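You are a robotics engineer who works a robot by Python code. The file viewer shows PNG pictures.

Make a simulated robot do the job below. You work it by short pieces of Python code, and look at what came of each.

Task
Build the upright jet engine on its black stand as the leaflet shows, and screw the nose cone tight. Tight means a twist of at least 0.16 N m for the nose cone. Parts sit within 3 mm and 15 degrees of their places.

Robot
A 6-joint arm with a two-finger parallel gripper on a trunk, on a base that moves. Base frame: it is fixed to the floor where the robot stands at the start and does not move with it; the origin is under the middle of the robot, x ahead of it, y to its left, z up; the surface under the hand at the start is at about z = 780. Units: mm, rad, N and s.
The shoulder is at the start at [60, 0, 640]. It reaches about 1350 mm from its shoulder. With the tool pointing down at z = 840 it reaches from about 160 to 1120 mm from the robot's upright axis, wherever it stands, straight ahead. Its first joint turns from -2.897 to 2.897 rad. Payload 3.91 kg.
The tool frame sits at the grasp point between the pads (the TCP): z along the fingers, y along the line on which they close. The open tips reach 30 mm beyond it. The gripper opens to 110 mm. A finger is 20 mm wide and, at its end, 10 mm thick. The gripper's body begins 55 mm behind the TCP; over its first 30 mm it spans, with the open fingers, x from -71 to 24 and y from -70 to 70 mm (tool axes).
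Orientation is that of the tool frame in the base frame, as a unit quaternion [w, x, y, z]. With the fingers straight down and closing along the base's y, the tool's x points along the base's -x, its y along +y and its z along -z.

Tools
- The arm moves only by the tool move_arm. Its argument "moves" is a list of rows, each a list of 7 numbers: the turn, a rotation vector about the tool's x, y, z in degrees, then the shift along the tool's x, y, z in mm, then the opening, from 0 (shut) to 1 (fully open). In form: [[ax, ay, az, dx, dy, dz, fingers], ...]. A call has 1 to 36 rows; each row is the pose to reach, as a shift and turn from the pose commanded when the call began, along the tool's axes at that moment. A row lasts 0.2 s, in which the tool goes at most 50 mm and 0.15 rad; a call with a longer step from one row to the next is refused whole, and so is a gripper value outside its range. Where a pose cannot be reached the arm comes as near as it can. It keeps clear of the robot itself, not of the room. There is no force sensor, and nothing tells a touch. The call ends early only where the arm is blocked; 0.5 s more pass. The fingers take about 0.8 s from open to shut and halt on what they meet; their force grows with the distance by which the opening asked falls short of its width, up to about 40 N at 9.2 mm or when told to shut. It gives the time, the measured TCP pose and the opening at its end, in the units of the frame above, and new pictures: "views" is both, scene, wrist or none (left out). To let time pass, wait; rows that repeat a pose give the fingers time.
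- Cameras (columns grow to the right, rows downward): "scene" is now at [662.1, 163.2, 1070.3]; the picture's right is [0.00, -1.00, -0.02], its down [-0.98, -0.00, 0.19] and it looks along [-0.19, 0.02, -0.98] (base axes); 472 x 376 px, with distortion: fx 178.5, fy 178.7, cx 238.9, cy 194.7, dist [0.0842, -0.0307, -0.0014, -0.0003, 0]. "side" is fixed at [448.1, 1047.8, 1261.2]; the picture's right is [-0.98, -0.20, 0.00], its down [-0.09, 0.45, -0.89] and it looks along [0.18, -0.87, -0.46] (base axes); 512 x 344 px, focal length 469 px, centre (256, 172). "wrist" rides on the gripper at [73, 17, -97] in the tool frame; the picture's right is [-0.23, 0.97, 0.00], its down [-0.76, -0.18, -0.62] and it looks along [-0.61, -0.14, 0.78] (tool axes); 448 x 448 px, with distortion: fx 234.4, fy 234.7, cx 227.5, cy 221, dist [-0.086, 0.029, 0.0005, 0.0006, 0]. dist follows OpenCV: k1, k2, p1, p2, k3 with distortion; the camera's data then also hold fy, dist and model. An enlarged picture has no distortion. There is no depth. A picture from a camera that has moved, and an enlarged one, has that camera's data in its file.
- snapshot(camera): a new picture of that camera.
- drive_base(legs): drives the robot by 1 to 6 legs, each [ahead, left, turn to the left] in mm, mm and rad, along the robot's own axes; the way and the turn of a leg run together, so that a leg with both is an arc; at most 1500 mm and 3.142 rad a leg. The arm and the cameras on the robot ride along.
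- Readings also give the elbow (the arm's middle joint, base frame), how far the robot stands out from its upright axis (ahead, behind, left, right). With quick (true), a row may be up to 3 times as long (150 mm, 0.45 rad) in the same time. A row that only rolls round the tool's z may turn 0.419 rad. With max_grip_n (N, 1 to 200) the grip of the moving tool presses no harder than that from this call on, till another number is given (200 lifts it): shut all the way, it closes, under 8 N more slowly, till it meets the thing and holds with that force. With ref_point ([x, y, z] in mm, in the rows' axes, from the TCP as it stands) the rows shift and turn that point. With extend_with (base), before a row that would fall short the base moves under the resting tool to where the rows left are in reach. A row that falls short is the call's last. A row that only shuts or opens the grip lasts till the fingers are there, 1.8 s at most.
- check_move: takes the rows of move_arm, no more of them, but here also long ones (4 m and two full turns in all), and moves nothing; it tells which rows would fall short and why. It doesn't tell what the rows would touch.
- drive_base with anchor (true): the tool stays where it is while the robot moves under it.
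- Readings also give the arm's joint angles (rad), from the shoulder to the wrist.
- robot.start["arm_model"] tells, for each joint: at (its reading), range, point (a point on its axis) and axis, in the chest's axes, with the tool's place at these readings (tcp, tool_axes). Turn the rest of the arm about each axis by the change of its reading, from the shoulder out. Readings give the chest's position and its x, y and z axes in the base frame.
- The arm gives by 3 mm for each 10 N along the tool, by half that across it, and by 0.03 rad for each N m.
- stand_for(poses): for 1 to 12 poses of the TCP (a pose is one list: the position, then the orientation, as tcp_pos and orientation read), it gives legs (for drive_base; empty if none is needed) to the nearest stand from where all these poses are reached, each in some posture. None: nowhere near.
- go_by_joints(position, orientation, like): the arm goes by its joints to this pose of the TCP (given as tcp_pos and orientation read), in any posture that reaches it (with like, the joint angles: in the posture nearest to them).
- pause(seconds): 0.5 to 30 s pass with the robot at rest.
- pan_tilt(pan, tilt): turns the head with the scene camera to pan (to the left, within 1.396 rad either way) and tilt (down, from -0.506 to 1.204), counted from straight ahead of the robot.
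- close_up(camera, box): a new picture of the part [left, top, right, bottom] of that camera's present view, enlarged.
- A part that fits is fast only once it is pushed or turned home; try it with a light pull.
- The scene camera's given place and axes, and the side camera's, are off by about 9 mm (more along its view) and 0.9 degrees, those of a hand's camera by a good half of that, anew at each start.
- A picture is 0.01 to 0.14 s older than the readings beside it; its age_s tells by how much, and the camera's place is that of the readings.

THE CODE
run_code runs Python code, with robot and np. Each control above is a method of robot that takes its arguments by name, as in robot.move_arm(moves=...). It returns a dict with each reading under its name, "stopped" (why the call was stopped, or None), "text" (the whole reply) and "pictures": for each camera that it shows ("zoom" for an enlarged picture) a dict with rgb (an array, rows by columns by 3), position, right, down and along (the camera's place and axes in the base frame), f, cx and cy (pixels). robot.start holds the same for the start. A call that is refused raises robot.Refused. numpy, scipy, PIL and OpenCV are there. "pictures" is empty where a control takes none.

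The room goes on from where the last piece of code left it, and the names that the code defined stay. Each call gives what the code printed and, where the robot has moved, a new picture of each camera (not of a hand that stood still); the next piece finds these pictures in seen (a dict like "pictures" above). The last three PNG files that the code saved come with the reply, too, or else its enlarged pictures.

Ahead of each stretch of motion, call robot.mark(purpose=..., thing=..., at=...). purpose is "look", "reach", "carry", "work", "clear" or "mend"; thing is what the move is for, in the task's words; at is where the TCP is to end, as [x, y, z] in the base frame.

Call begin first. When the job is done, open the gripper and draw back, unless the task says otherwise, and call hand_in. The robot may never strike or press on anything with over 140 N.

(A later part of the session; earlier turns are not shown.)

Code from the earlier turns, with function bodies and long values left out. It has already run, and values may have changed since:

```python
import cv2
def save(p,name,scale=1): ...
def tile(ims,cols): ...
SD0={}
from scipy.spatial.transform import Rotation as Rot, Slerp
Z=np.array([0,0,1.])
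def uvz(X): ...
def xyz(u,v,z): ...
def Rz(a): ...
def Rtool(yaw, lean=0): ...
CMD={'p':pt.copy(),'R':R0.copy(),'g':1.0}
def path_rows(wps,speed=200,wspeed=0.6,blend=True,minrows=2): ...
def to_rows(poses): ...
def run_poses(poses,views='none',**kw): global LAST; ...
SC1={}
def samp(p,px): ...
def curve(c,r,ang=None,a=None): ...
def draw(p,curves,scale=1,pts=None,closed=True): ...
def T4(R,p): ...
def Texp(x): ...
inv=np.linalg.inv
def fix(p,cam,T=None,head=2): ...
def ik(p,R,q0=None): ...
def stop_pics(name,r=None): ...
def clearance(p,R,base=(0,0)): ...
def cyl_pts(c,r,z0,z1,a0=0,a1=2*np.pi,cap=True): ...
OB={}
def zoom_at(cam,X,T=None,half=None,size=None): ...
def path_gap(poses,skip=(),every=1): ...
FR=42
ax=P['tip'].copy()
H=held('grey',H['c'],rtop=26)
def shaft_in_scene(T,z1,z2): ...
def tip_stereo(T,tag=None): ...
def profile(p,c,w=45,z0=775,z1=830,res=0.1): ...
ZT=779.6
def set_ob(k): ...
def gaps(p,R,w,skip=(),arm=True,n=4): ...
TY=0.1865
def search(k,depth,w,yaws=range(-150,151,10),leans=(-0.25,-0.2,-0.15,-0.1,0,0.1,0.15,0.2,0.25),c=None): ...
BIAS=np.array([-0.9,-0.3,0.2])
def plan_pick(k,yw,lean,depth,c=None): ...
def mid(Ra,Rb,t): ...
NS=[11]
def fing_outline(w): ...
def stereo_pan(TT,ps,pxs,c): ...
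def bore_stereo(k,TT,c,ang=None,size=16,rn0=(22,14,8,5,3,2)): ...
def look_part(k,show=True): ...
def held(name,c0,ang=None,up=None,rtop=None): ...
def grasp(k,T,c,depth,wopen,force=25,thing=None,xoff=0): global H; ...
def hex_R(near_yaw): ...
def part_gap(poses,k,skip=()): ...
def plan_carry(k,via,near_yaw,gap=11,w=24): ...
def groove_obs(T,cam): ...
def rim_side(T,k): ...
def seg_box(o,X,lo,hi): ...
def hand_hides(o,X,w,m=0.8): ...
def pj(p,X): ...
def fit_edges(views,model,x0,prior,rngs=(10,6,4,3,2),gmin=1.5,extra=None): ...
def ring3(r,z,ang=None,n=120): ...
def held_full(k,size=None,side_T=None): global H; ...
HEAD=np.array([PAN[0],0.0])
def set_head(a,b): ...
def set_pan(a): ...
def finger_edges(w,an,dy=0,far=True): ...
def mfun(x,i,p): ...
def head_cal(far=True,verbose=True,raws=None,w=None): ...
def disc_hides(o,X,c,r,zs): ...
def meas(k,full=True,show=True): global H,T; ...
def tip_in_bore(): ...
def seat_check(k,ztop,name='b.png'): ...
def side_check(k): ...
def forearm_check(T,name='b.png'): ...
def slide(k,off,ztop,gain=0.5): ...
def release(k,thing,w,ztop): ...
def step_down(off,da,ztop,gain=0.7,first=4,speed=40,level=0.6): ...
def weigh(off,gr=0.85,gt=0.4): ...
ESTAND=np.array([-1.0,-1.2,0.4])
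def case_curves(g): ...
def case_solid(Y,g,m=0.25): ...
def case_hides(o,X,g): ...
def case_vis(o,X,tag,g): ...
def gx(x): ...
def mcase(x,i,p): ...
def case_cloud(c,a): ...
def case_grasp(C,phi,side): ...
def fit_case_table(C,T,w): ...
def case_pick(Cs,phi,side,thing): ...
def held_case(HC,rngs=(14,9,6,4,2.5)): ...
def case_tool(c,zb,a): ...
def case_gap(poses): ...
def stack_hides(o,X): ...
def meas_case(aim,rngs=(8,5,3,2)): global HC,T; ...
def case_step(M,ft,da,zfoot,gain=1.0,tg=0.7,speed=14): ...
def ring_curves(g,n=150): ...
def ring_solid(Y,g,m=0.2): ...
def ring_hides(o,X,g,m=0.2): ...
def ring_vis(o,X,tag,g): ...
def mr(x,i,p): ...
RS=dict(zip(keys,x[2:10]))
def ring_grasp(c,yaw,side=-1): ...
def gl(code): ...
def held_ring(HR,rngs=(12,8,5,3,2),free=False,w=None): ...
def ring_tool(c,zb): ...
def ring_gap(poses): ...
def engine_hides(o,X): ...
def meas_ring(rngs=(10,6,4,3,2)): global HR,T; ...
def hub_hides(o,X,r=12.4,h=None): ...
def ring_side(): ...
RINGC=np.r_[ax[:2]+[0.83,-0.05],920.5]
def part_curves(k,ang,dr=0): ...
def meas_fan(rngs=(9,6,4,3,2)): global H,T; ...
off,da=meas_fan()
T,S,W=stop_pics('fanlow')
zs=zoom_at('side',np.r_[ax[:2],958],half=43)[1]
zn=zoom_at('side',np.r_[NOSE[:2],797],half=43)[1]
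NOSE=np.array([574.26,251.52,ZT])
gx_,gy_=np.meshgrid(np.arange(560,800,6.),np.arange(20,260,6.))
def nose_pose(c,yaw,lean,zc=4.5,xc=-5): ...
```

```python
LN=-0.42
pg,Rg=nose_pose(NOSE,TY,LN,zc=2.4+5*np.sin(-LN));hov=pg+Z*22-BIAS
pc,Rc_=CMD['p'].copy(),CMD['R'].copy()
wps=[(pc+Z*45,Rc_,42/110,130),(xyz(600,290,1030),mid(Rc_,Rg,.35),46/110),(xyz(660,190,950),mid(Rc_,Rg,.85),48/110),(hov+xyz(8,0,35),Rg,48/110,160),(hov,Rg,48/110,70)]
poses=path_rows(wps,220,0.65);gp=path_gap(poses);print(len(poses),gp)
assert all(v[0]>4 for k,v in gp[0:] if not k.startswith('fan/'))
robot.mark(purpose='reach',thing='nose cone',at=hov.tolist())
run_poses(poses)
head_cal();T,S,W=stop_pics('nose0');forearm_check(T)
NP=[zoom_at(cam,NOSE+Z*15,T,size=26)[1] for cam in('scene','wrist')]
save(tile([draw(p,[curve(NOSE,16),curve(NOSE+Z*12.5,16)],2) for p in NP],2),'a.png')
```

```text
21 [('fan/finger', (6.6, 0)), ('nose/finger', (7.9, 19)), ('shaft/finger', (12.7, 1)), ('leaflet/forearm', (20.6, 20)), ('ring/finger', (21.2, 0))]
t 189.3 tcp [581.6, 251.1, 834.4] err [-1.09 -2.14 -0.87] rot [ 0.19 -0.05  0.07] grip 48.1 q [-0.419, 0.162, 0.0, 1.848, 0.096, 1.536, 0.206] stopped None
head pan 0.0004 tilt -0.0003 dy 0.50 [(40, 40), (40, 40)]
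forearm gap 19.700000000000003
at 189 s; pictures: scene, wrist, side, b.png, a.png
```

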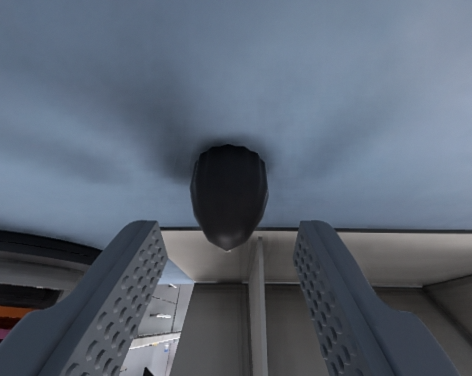

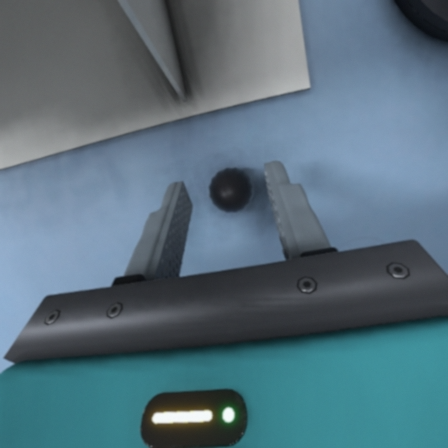

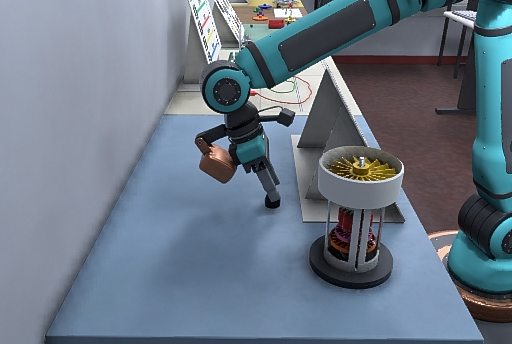

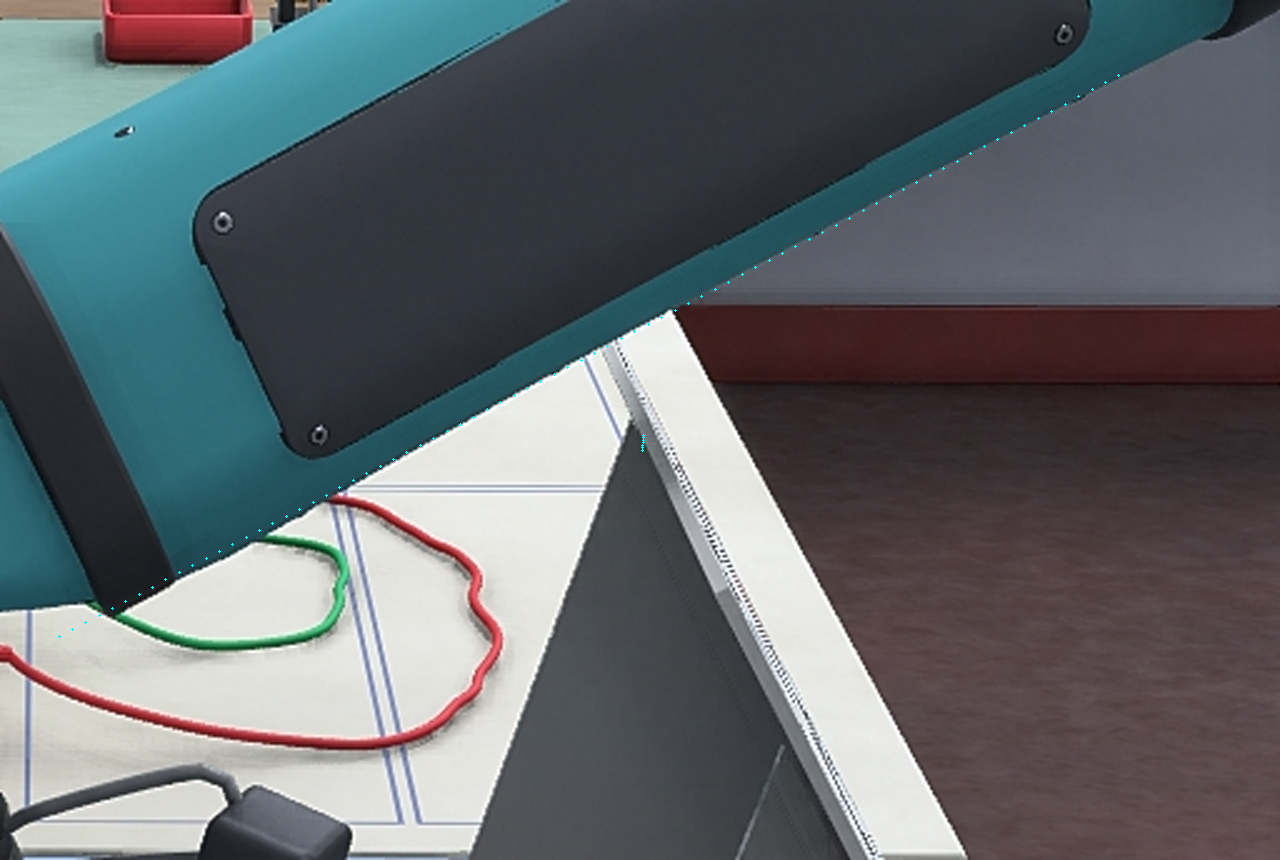

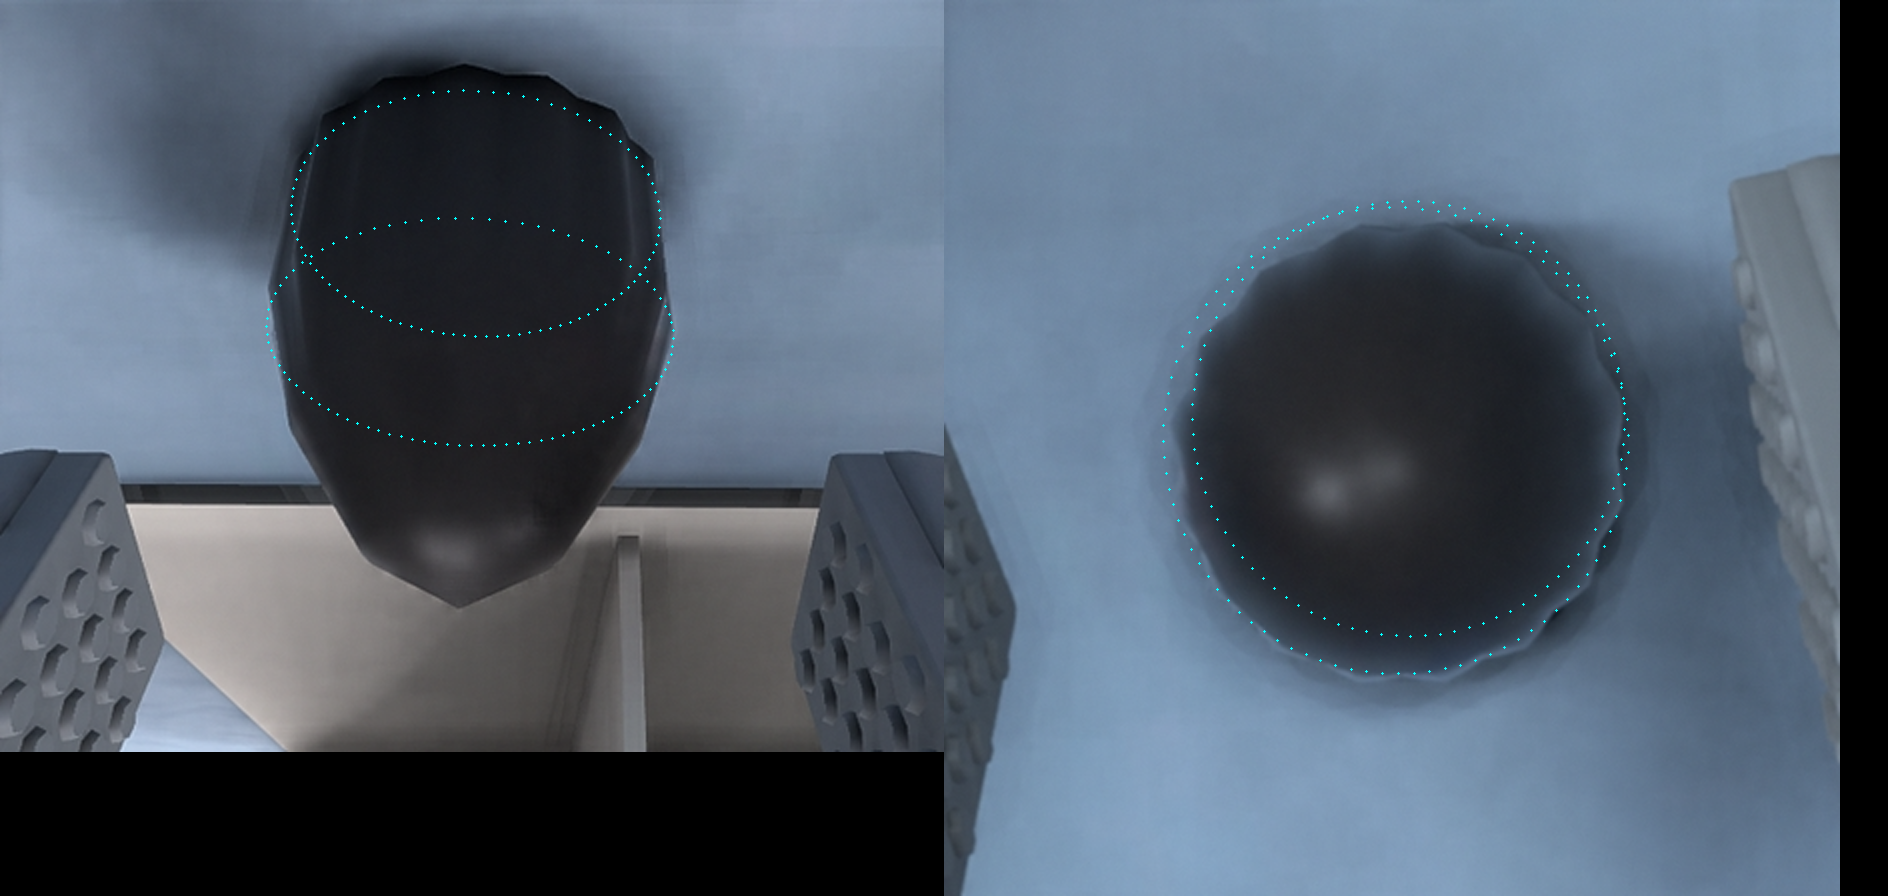

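```python
NSH=np.array([16,0.95,12,12.6,22,6.6,30.5,34.3,0.97,0.99]) # r, valley, z1, r2,z2, r3,z3, z4, valley2, valley3
NN=32;_a=np.arange(NN)*2*np.pi/NN;_odd=np.arange(NN)%2
def nose_verts(s):
    V=[np.c_[np.cos(_a),np.sin(_a)]*(r_*np.where(_odd,v_,1))[:,None] for r_,v_ in[(s[0],s[1]),(s[0],s[1]),(s[3],s[8]),(s[5],s[9])]]
    V=[np.c_[v_,np.full(NN,z_)] for v_,z_ in zip(V,[0,s[2],s[4],s[6]])]
    return np.vstack(V+[[[0,0,s[7]],[0,0,0]]])
NF=[]
for j in range(NN):
    k=(j+1)%NN
    for l in range(3): NF.append((l*NN+j,l*NN+k,(l+1)*NN+k,(l+1)*NN+j))
    NF+= [(3*NN+j,3*NN+k,4*NN),(k,j,4*NN+1)]
NE={}
for fi,f_ in enumerate(NF):
    for a_,b_ in zip(f_,f_[1:]+f_[:1]): NE.setdefault((min(a_,b_),max(a_,b_)),[]).append(fi)
def nose_sil(p,M,s,step=0.5):
    """(i,j,t) samples of the outer contour"""
    V=nose_verts(s)@M[:3,:3].T+M[:3,3];o=p['position'];px=pj(p,V)
    fr=[np.cross(V[f_[2]]-V[f_[0]],V[f_[-1]]-V[f_[1]] if len(f_)==4 else V[f_[2]]-V[f_[1]])@(o-V[f_[0]])>0 for f_ in NF]
    I=[(a_,b_,t) for (a_,b_),fs in NE.items() if fr[fs[0]]!=fr[fs[1]] for n_ in [max(2,int(np.linalg.norm(V[a_]-V[b_])/step))] for t in (np.arange(n_)+.5)/n_]
    I=np.array(I);lo=px.min(0)-5;k=3;mask=np.zeros((np.ceil((px.max(0)-lo+5)*k).astype(int))[::-1],np.uint8)
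    for f_ in NF: cv2.fillPoly(mask,[np.round((px[list(f_)]-lo)*k).astype(np.int32)],1)
    dt=cv2.distanceTransform(mask,cv2.DIST_L2,3);a_,b_,t=I[:,0].astype(int),I[:,1].astype(int),I[:,2:]
    q=np.round((pj(p,V[a_]*(1-t)+V[b_]*t)-lo)*k).astype(int);ok=dt[q[:,1],q[:,0]]<=2.1
    return a_[ok],b_[ok],t[ok]
def nose_pts(I,M,s):
    V=nose_verts(s)@M[:3,:3].T+M[:3,3];a_,b_,t=I;D=V[b_]-V[a_];return V[a_]*(1-t)+V[b_]*t,D/np.linalg.norm(D,axis=1,keepdims=True)
VW=[NP[0],NP[1],zn]
for p in VW: samp(p,np.zeros((1,2)))
SI={};Ti=inv(T)
def mn(x,i,p):
    M=T4(Rz(x[3]),NOSE+(x[:3] if i<2 else np.r_[x[14:16],0]));s=x[4:14]
    if p is not None: SI[i]=nose_sil(p,M,s)
    X,Tn=nose_pts(SI[i],M,s);return X,Tn,np.ones(len(X),bool)
best=None
for a0 in np.radians([0,7.5,15]):
    x0=np.r_[1,0,-0.5,a0,NSH,0,0]
    x,info,ims=fit_edges([(lambda x,p=p:p) for p in VW],mn,x0,[2,2,2,.2,.3,.02,1,1,1,1,1,1,.02,.02,1,1],rngs=(16,10,6,4,3,2),gmin=1)
    sc=sum(a for a,b in info)/sum(b for a,b in info);print(np.degrees(x[3]),x,info,sc)
    if best is None or sc>best[0]: best=(sc,x,ims)
x=best[1];save(tile(best[2],2),'a.png',1.2)
```

```text
0.47935098958948913 [ 1.16  0.15 -1.66  0.01 15.28  1.04 12.58 13.17 21.63  6.99 31.09 35.16  1.    0.99  0.47  0.22] [(255, 266), (222, 260), (320, 321)] 0.9409681227863046
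11.76454163330551 [ 1.17  0.14 -1.68  0.21 15.9   0.96 12.63 13.26 21.72  7.04 31.1  35.19  0.99  0.99  0.46  0.3 ] [(259, 272), (223, 264), (317, 318)] 0.9355971896955504
11.777309022963893 [ 1.17  0.14 -1.68  0.21 15.9   0.96 12.64 13.25 21.73  7.03 31.11 35.19  0.98  0.99  0.46  0.3 ] [(258, 268), (223, 263), (317, 318)] 0.9399293286219081
at 189 s; pictures: a.png
```

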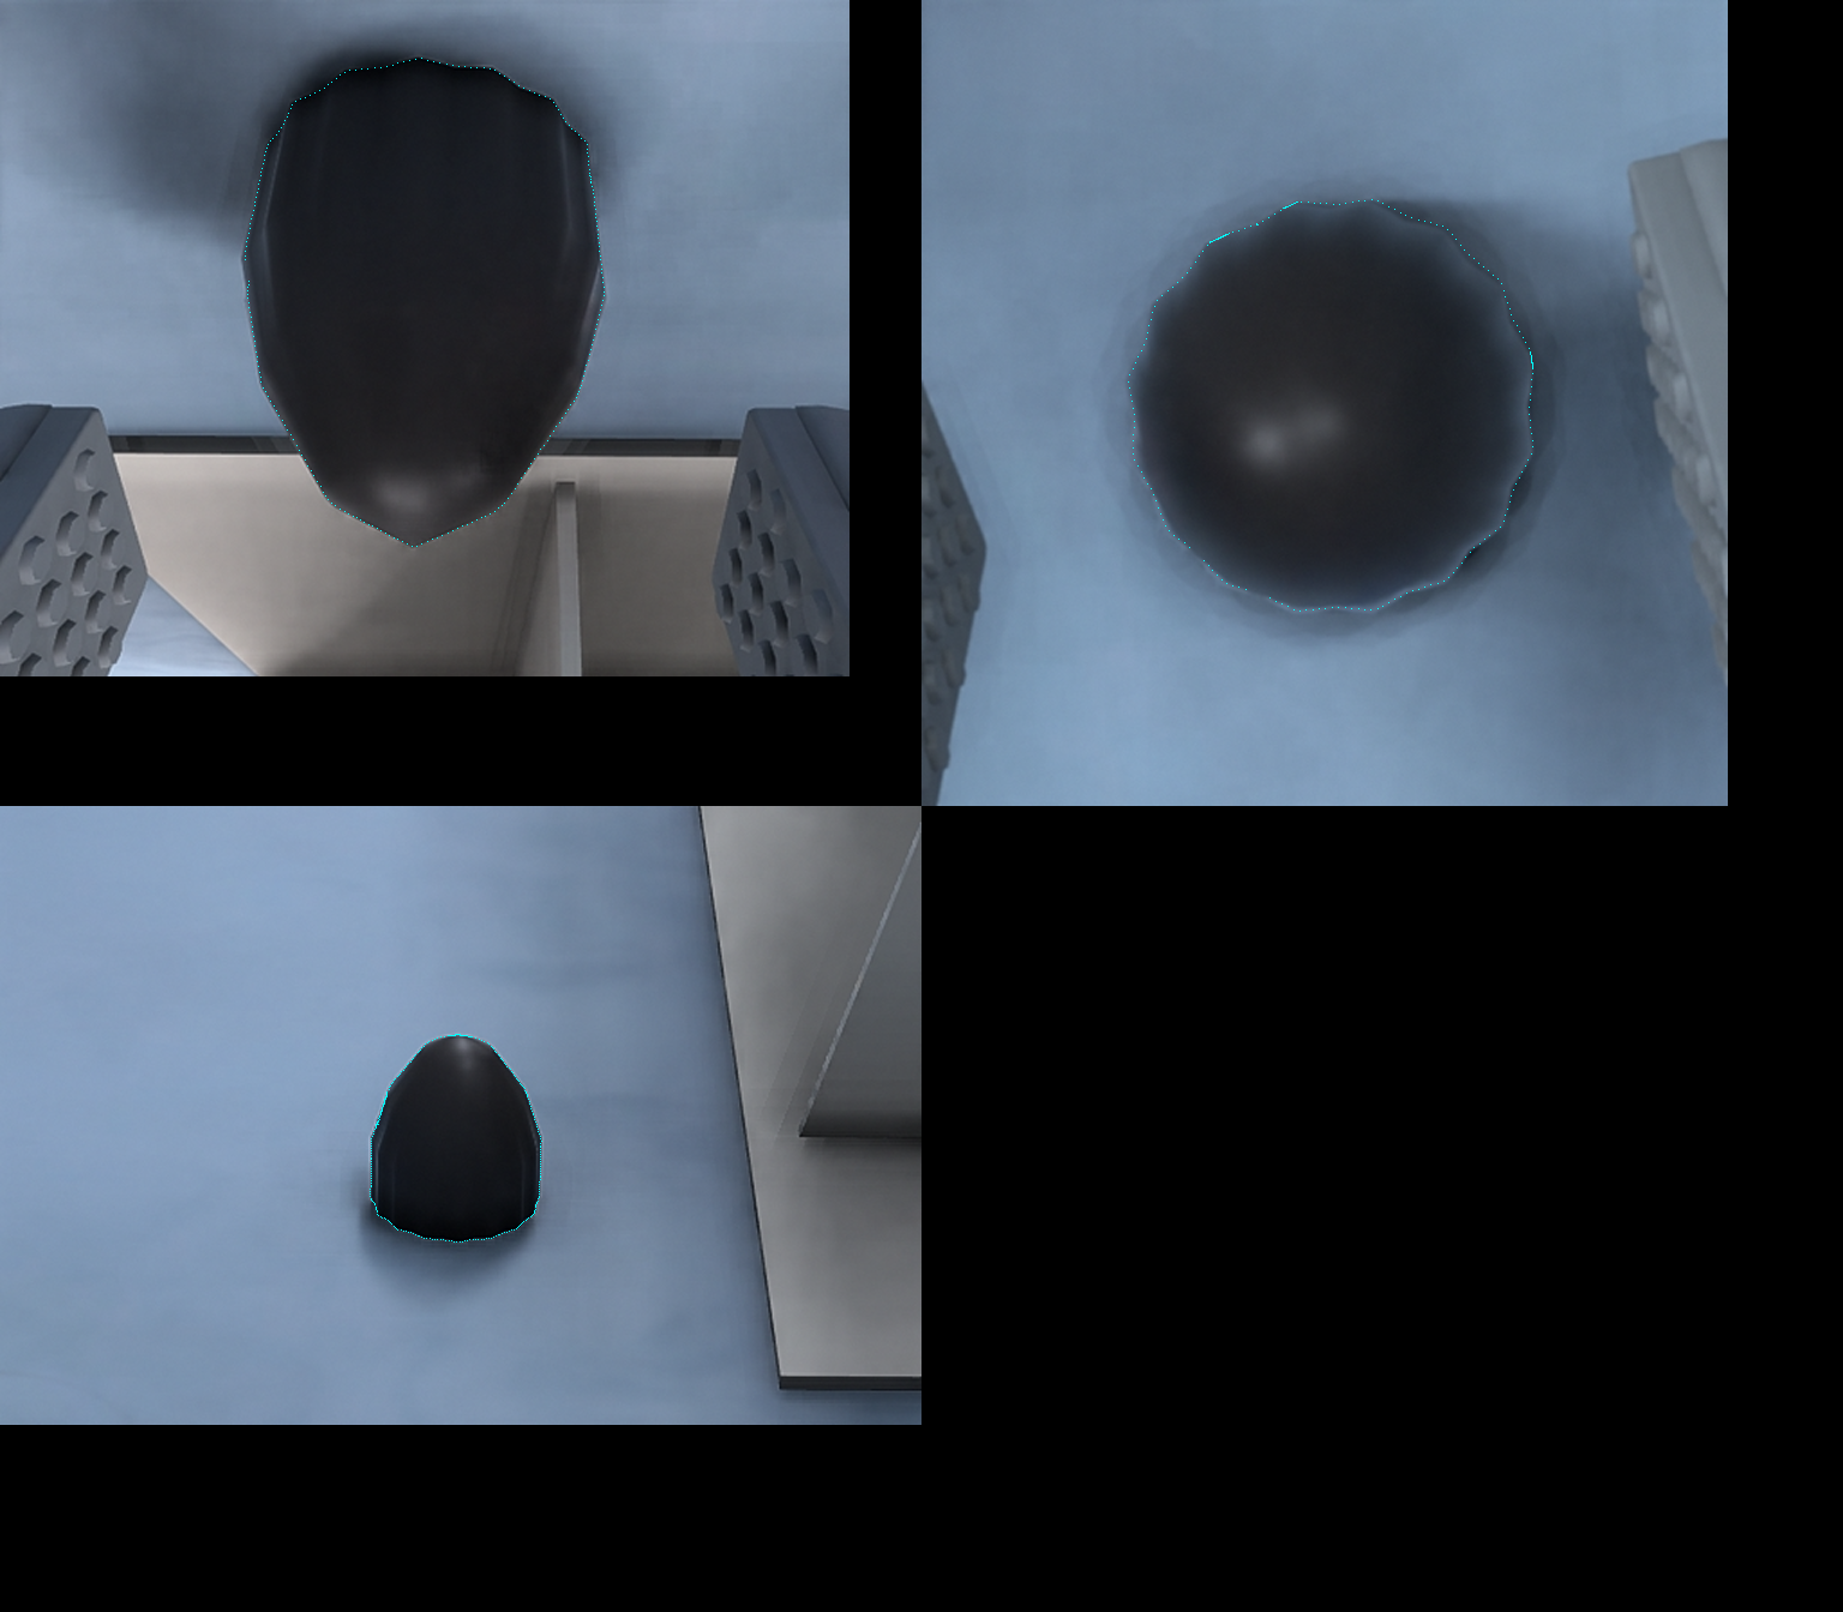

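```python
NSH=np.array([15.9,0.96,12.63,13.25,21.72,7.03,31.1,35.19,0.985,0.99])
NSEEN=NOSE+[1.17,0.14,-1.68];aN=np.radians(11.77)
want=nose_pose(NSEEN,TY,LN,zc=2.2+5*np.sin(-LN))[0];pg=CMD['p']+want-T[:3,3];print(pg-CMD['p'])
robot.mark(purpose='reach',thing='nose cone',at=pg.tolist())
run_poses(path_rows([(pg,CMD['R'],42/110)],45))
T,S,W=stop_pics('nose1');forearm_check(T)
def nose_in_tool(HN,rngs=(16,10,6,4,3,2),w=None,prior=[2,2,2,.03,.03,.1],verbose=True):
    w=LAST['grip_width']+2.5 if w is None else w
    raws=[zoom_at(cam,(HN@[0,0,14,1])[:3],None,size=24)[0] for cam in('scene','wrist')]
    for r_ in raws: samp(r_,np.zeros((1,2)))
    h0=HEAD.copy();SI={}
    def v0(x): set_head(h0[0]+x[6],h0[1]);return fix(raws[0],'scene',None)
    def m(x,i,p):
        M=HN@Texp(x[:6])
        if p is not None: SI[i]=nose_sil(p,M,NSH)
        X,Tn=nose_pts(SI[i],M,NSH);return X,Tn,None if p is None else ~hand_hides(p['position'],X,w,m=0.5)
    x,info,ims=fit_edges([v0,lambda x:fix(raws[1],'wrist',None)],m,np.zeros(7),list(prior)+[.003],rngs=rngs,gmin=1)
    set_head(h0[0]+x[6],h0[1]);M=HN@Texp(x[:6])
    if verbose: print('nose in tool',info,'change',x[:3],np.degrees(x[3:6]),'foot',M[:3,3],'axis in world (deg)',np.degrees((CMD['R']@M[:3,2])[:2]),'pan %.4f'%HEAD[0])
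    return M,ims
HN,ims=nose_in_tool(inv(T)@T4(Rz(aN),NSEEN),w=42);save(tile(ims,2),'a.png',1.2)
print('lower corner above the table',min((inv(HN)@[sx*10,0,30,1])[2] for sx in(1,-1)))
```

```text
[  1.29   0.77 -22.88]
t 191.1 tcp [581.6, 253.7, 812.2] err [-2.39 -0.31 -0.19] rot [-0.07  0.29  0.12] grip 42.2 q [-0.419, 0.182, 0.0, 1.873, 0.094, 1.499, 0.202] stopped None
forearm gap 7.5
nose in tool [(196, 213), (286, 326)] change [-0.89  1.01  2.27] [-0.03  0.36  0.08] foot [-6.13  0.26 32.31] axis in world (deg) [0.15 0.05] pan 0.0014
lower corner above the table 0.5418209839815873
at 191 s; pictures: scene, wrist, side, b.png, a.png
```

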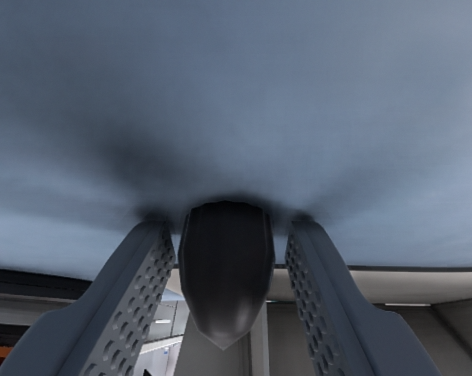

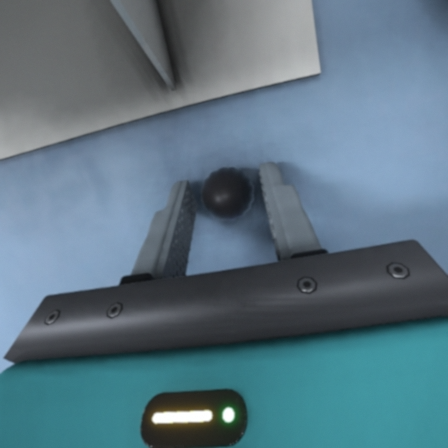

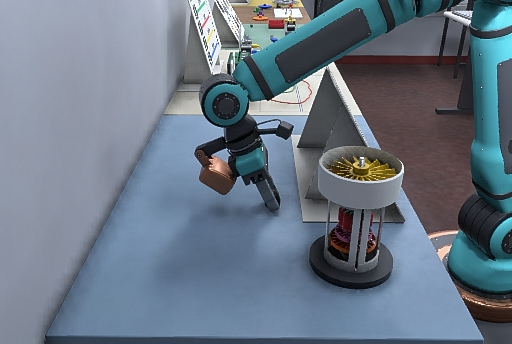

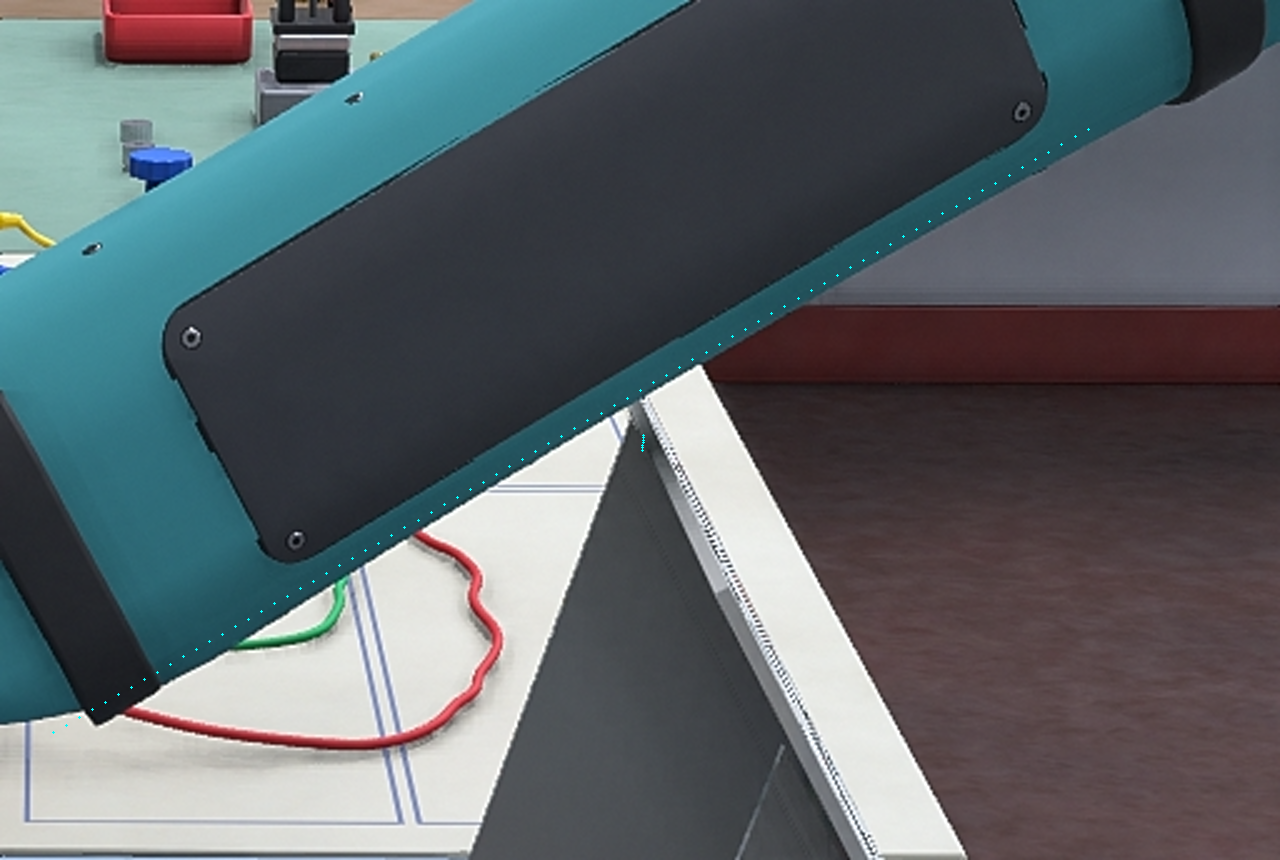

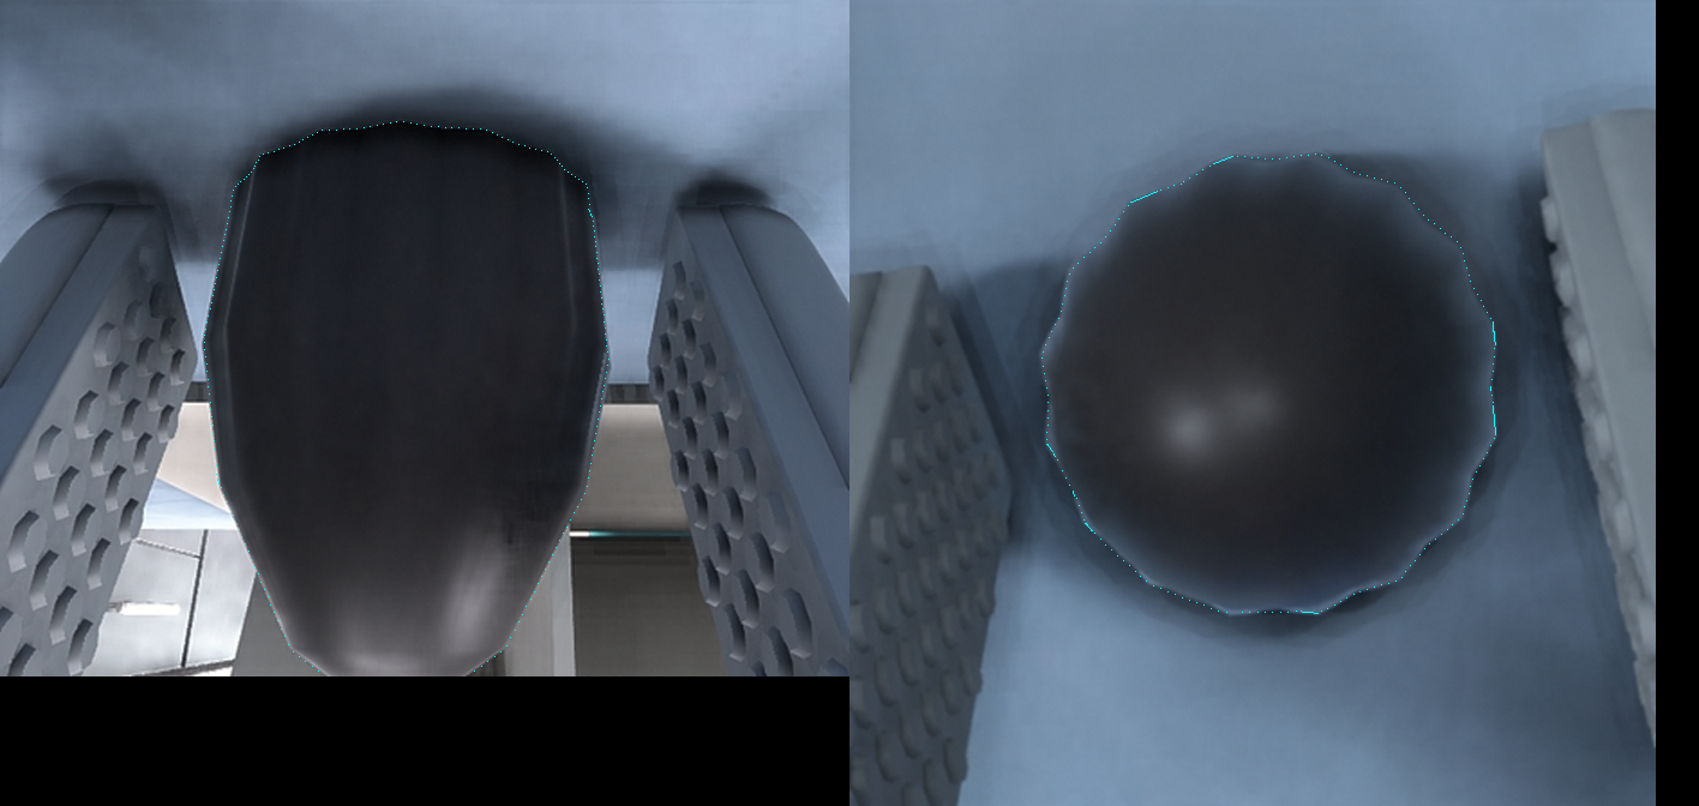

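```python
robot.mark(purpose='reach',thing='nose cone',at=CMD['p'].tolist())
run_poses([(CMD['p'],CMD['R'],0.0)],max_grip_n=22)
head_cal();HN,ims=nose_in_tool(HN);save(tile(ims,2),'a.png',1.2)
def nose_tool(c,zfoot,yaw,E=None):
    R=Rtool(yaw,LN);n=R@HN[:3,2];R=Rot.from_rotvec(np.cross(n,Z)).as_matrix()@R
    return np.r_[c[:2],zfoot]-R@HN[:3,3]-(ESTAND if E is None else E),R
del OB['nose']
for yw in range(-45,215,15):
    p,R=nose_tool(ax,967,np.radians(yw));print(yw,gaps(p,R,34,skip=('shaft',),n=3),ik(p,R).round(2))
```

```text
t 192.2 tcp [581.1, 253.0, 811.9] err [-2.89 -1.01 -0.49] rot [-0.14 -0.19  0.14] grip 30.5 q [-0.421, 0.178, 0.0, 1.873, 0.093, 1.496, 0.206] stopped None
head pan 0.0002 tilt -0.0003 dy 1.26 [(28, 30), (26, 33)]
nose in tool [(176, 206), (238, 288)] change [-0.06 -0.41 -0.71] [ 0.03 -0.19 -0.  ] foot [-6.37 -0.15 32.98] axis in world (deg) [-0.03 -0.02] pan 0.0020
-45 {'leaflet/head': 5.5, 'fan/finger': 9.4, 'ring/finger': 29.8} [-0.68 -0.08  0.    1.82  0.42  1.46  1.4 ]
-30 {'fan/finger': 9.5, 'ring/finger': 29.7, 'leaflet/head': 33.4} [-0.69 -0.04 -0.    1.78  0.39  1.56  1.18]
-15 {'fan/finger': 9.6, 'ring/finger': 29.7, 'leaflet/body': 31.4} [-0.71 -0.    0.    1.75  0.35  1.65  0.95]
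0 {'fan/finger': 9.8, 'ring/finger': 29.7, 'stack/finger': 40.6} [-0.73  0.03 -0.    1.71  0.28  1.72  0.73]
15 {'fan/finger': 10.0, 'ring/finger': 29.9, 'stack/finger': 40.7} [-0.77  0.05  0.    1.69  0.2   1.78  0.51]
30 {'fan/finger': 10.2, 'ring/finger': 30.0, 'stack/finger': 40.7} [-0.8   0.06 -0.    1.67  0.12  1.82  0.28]
45 {'fan/finger': 10.4, 'ring/finger': 30.2, 'stack/finger': 40.8} [-0.84  0.07 -0.    1.66  0.02  1.83  0.05]
60 {'fan/finger': 10.5, 'ring/finger': 30.4, 'stack/finger': 40.8} [-0.88  0.07 -0.    1.66 -0.07  1.83 -0.17]
75 {'fan/finger': 10.2, 'ring/finger': 30.2, 'stack/finger': 40.7} [-0.91  0.06  0.    1.68 -0.16  1.8  -0.4 ]
90 {'fan/finger': 10.0, 'ring/finger': 30.0, 'stack/finger': 40.7} [-0.95  0.04 -0.    1.7  -0.24  1.75 -0.63]
105 {'fan/finger': 9.8, 'ring/finger': 29.9, 'stack/finger': 40.6} [-0.97  0.01 -0.    1.73 -0.31  1.68 -0.85]
120 {'fan/finger': 9.7, 'ring/finger': 29.9, 'stack/finger': 40.6} [-1.   -0.02 -0.    1.76 -0.37  1.6  -1.07]
135 {'fan/finger': 9.6, 'ring/finger': 29.9, 'stack/finger': 40.6} [-1.01 -0.06  0.    1.8  -0.41  1.51 -1.3 ]
150 {'fan/finger': 9.5, 'ring/finger': 30.0, 'ring/head': 40.3} [-1.02 -0.1  -0.    1.84 -0.42  1.4  -1.53]
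165 {'fan/finger': 9.5, 'ring/finger': 30.2, 'ring/head': 40.1} [-1.01 -0.14 -0.    1.88 -0.42  1.29 -1.78]
180 {'fan/finger': 9.6, 'ring/finger': 30.4, 'ring/head': 39.9} [-0.99 -0.18  0.    1.91 -0.37  1.19 -2.05]
195 {'fan/finger': 9.7, 'ring/finger': 30.6, 'ring/head': 39.8} [-0.95 -0.21  0.    1.94 -0.3   1.1  -2.35]
210 {'fan/finger': 9.9, 'ring/finger': 30.9, 'ring/head': 39.6} [-0.91 -0.23 -0.    1.96 -0.18  1.03 -2.69]
at 192 s; pictures: scene, wrist, side, a.png
```

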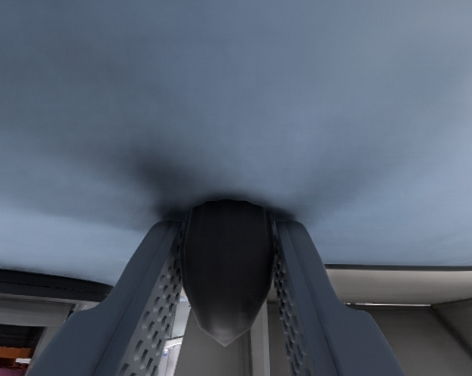

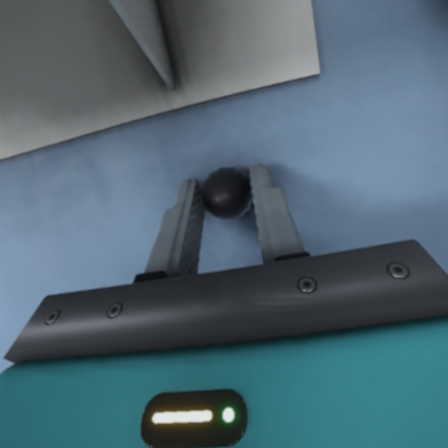

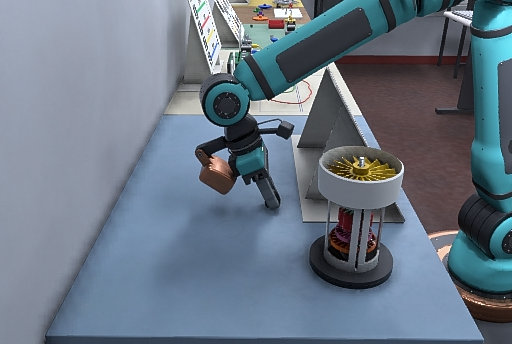

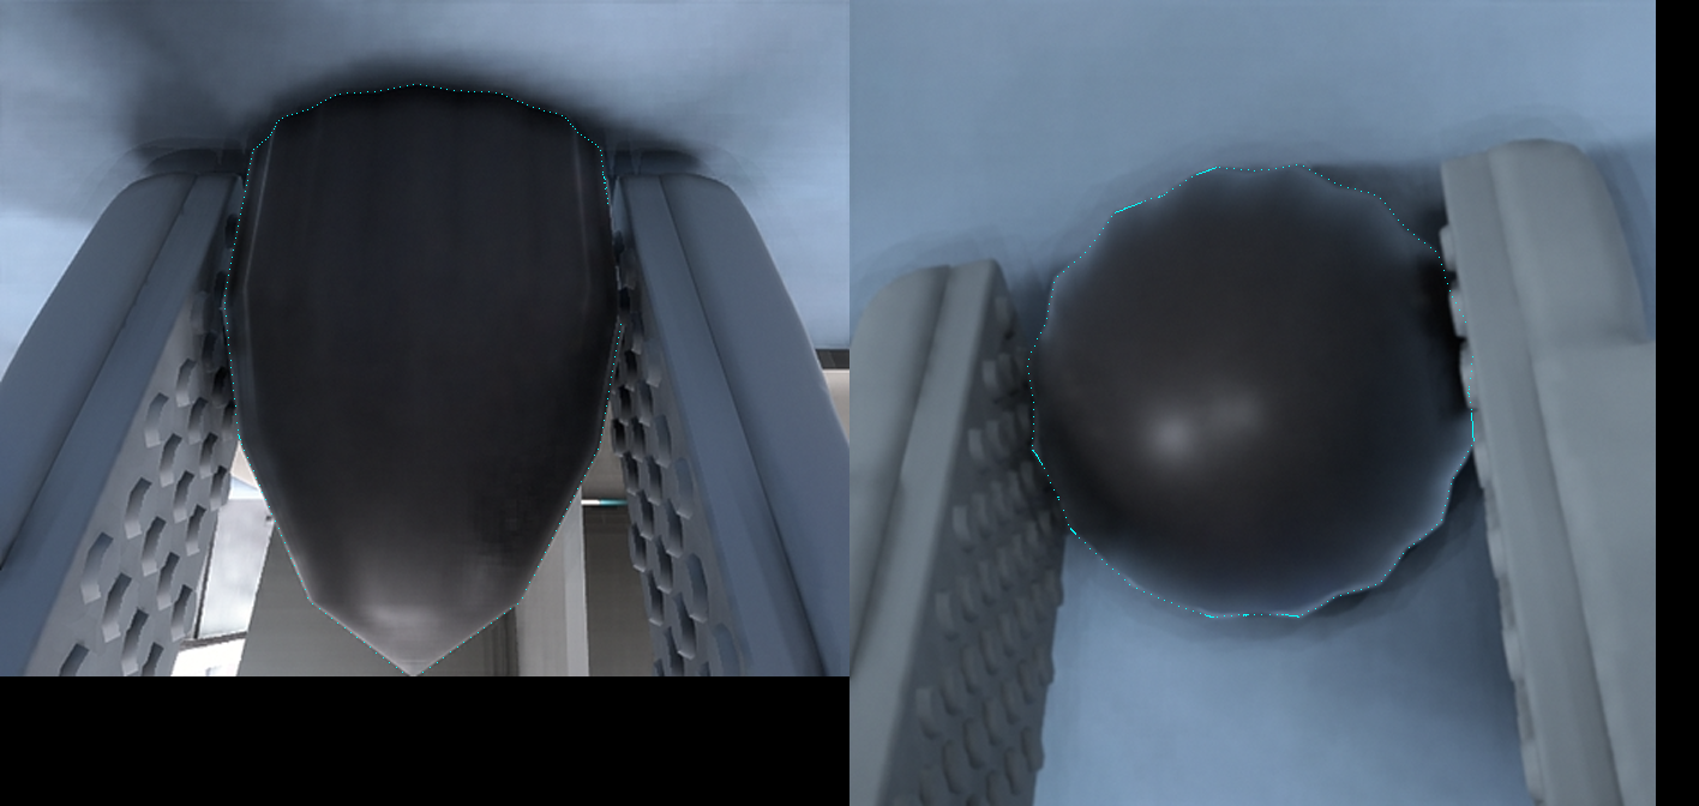

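```python
Y0=np.radians(190);ya=TY
def npose(c,z,yaw,sp=None):
    p,R=nose_tool(c,z,yaw);return (p,R,0) if sp is None else (p,R,0,sp)
pc=CMD['p'].copy()
wps=[(pc+Z*45+xyz(4,0,0),CMD['R'],0,110),npose(xyz(635,165,0),900,ya+np.radians(20)),npose(xyz(635,215,0),975,ya+np.radians(55)),npose(xyz(600,265,0),1003,ya+np.radians(90)),npose(xyz(550,300,0),1005,ya+np.radians(125)),npose(xyz(505,313,0),1003,ya+np.radians(155)),npose(ax,997,Y0-.05),npose(ax,984.6,Y0,45)]
poses=path_rows(wps,200,0.7);gp=path_gap([(p,R,33/110) for p,R,g in poses]);print(len(poses),gp)
for p,R,g in poses: print(np.round(uvz((T4(R,p)@HN)[:3,3])),end=' ')
print(robot.check_move(moves=to_rows(poses))['text'][:200])
assert all(v[0]>4 for k,v in gp if not k.startswith('table'))
robot.mark(purpose='carry',thing='nose cone',at=poses[-1][0].tolist())
run_poses(poses)
def meas_nose(rngs=(12,8,5,3,2),held_=True,show=True):
    global T,HN
    T0,S,W=stop_pics('n%d'%NS[0]);NS[0]+=1;head_cal(far=False,verbose=False)
    HN,_=nose_in_tool(HN);w=LAST['grip_width']+2.5;M0=T0@HN
    raws=[zoom_at('scene',np.r_[ax[:2],965],T0,size=36)[0],zoom_at('wrist',np.r_[ax[:2],960],T0,size=68)[0],zoom_at('side',np.r_[ax[:2],972],half=43)[0]]
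    for r_ in raws: samp(r_,np.zeros((1,2)))
    Xr,Tr,tg=ring_curves(RS,n=200);kp=np.isin(tg,['ti','to']);Xr,Tr,tg=Xr[kp],Tr[kp],tg[kp]
    F=[ring3(11.97,959.3),ring3(15.45,947.3),ring3(3,971.6,n=40)];Xf=np.vstack([f[0] for f in F])+ax*[1,1,0];Tf=np.vstack([f[1] for f in F]);SI={}
    def model(x,i,p):
        Tt=T0@Texp(x[:6]);rc=RINGC+x[6:9];M=Tt@HN@Texp(np.r_[x[9:14],0])
        if p is not None: SI[i]=nose_sil(p,M,NSH,step=0.7)
        Xn,Tn=nose_pts(SI[i],M,NSH);A=np.vstack([Xr+rc,Xf,Xn]);vis=None
        if p is not None:
            o=p['position'];Ti=inv(Tt);ot=(Ti@np.r_[o,1])[:3];At=A@Ti[:3,:3].T+Ti[:3,3];zf_=M[2,3]
            def nh(X): return disc_hides(o,X,M[:3,3],16.6,zf_+np.array([0,4,8,12.6]))|disc_hides(o,X,M[:3,3],14,[zf_+21.7])|disc_hides(o,X,M[:3,3],8,[zf_+31])
            v1=ring_vis(o-rc,Xr,tg,RS)&~nh(Xr+rc)&~disc_hides(o,Xr+rc,ax,5,np.arange(960,972,2.))
            v2=~nh(Xf)&~ring_hides(o-rc,Xf-rc,RS)&~(disc_hides(o,Xf,ax,4.6,np.arange(960,971,1.5))&(Xf[:,2]<970))&~(disc_hides(o,Xf,ax,12.4,np.arange(948,959.4,1.4))&(Xf[:,2]<950))
            vis=np.r_[v1,v2,np.ones(len(Xn),bool)]&~hand_hides(ot,At,w,m=0.5)
            if i==2: vis&=~seg_box(ot,At,np.array([-108,-42,-140.]),np.array([-45,42,-24.]))
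        return A,np.vstack([Tr,Tf,Tn]),vis
    views=[lambda x:fix(raws[0],'scene',T0@Texp(x[:6])),lambda x:fix(raws[1],'wrist',T0@Texp(x[:6])),lambda x:fix(raws[2],'side')]
    x,info,ims=fit_edges(views,model,np.zeros(14),[1,1,1,.003,.003,.003,.15,.3,.2,.15,.15,.2,.004,.004],rngs=rngs,gmin=0.8)
    T=T0@Texp(x[:6]);M=T@HN@Texp(np.r_[x[9:14],0])
    print('  ',info,'true-cmd',T[:3,3]-CMD['p'],'vs readings',T[:3,3]-T0[:3,3],'ring',x[6:9],'in hand',x[9:12])
    print('   foot - tip',M[:3,3]-ax,'tilt',np.degrees(M[:2,2]),'rib angle %.1f'%np.degrees(np.arctan2(M[1,0],M[0,0])))
    if show: save(tile(ims,2),'a.png',1.2)
    return M
M=meas_nose()
```

```text
28 [('table/finger', (7.2, 0)), ('leaflet/forearm', (11.7, 0)), ('shaft/finger', (16.9, 27)), ('fan/finger', (26.4, 27)), ('table/head', (36.7, 0))]
[616. 133. 786.] [617. 133. 801.] [620. 136. 824.] [625. 145. 851.] [631. 157. 879.] [635. 169. 903.] [636. 181. 922.] [636. 192. 939.] [636. 203. 956.] [634. 215. 970.] [629. 226. 980.] [621. 237. 986.] [613. 248. 993.] [605. 259. 999.] [ 596.  269. 1002.] [ 585.  277. 1003.] [ 574.  285. 1004.] [ 563.  293. 1004.] [ 551.  299. 1004.] [ 540.  304. 1004.] [ 528.  308. 1004.] [ 516.  311. 1003.] [ 507.  314. 1002.] [ 500.  315. 1000.] [495. 316. 997.] [492. 316. 992.] [492. 316. 987.] [492. 316. 984.] every row is in reach
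t 198.2 tcp [409.7, 405.8, 1018.1] err [-1.89 -0.42  1.2 ] rot [0.04 0.24 0.1 ] grip 30.5 q [-0.972, -0.208, 0.0, 1.904, -0.323, 1.161, -2.258] stopped None
nose in tool [(99, 131), (228, 243)] change [-0.05 -0.06  0.98] [-1.27 -0.45  0.  ] foot [-5.93 -0.21 32.1 ] axis in world (deg) [ 0.69 -1.16] pan -0.0045
   [(159, 257), (294, 362), (532, 574)] true-cmd [-1.55 -1.81 -0.16] vs readings [-0.34 -1.09 -1.01] ring [0.02 0.19 0.13] in hand [-0.24 -0.21 -0.02]
   foot - tip [-0.63 -0.24 13.32] tilt [ 1.34 -1.2 ] rib angle -168.9
at 198 s; pictures: scene, wrist, side, a.png
```

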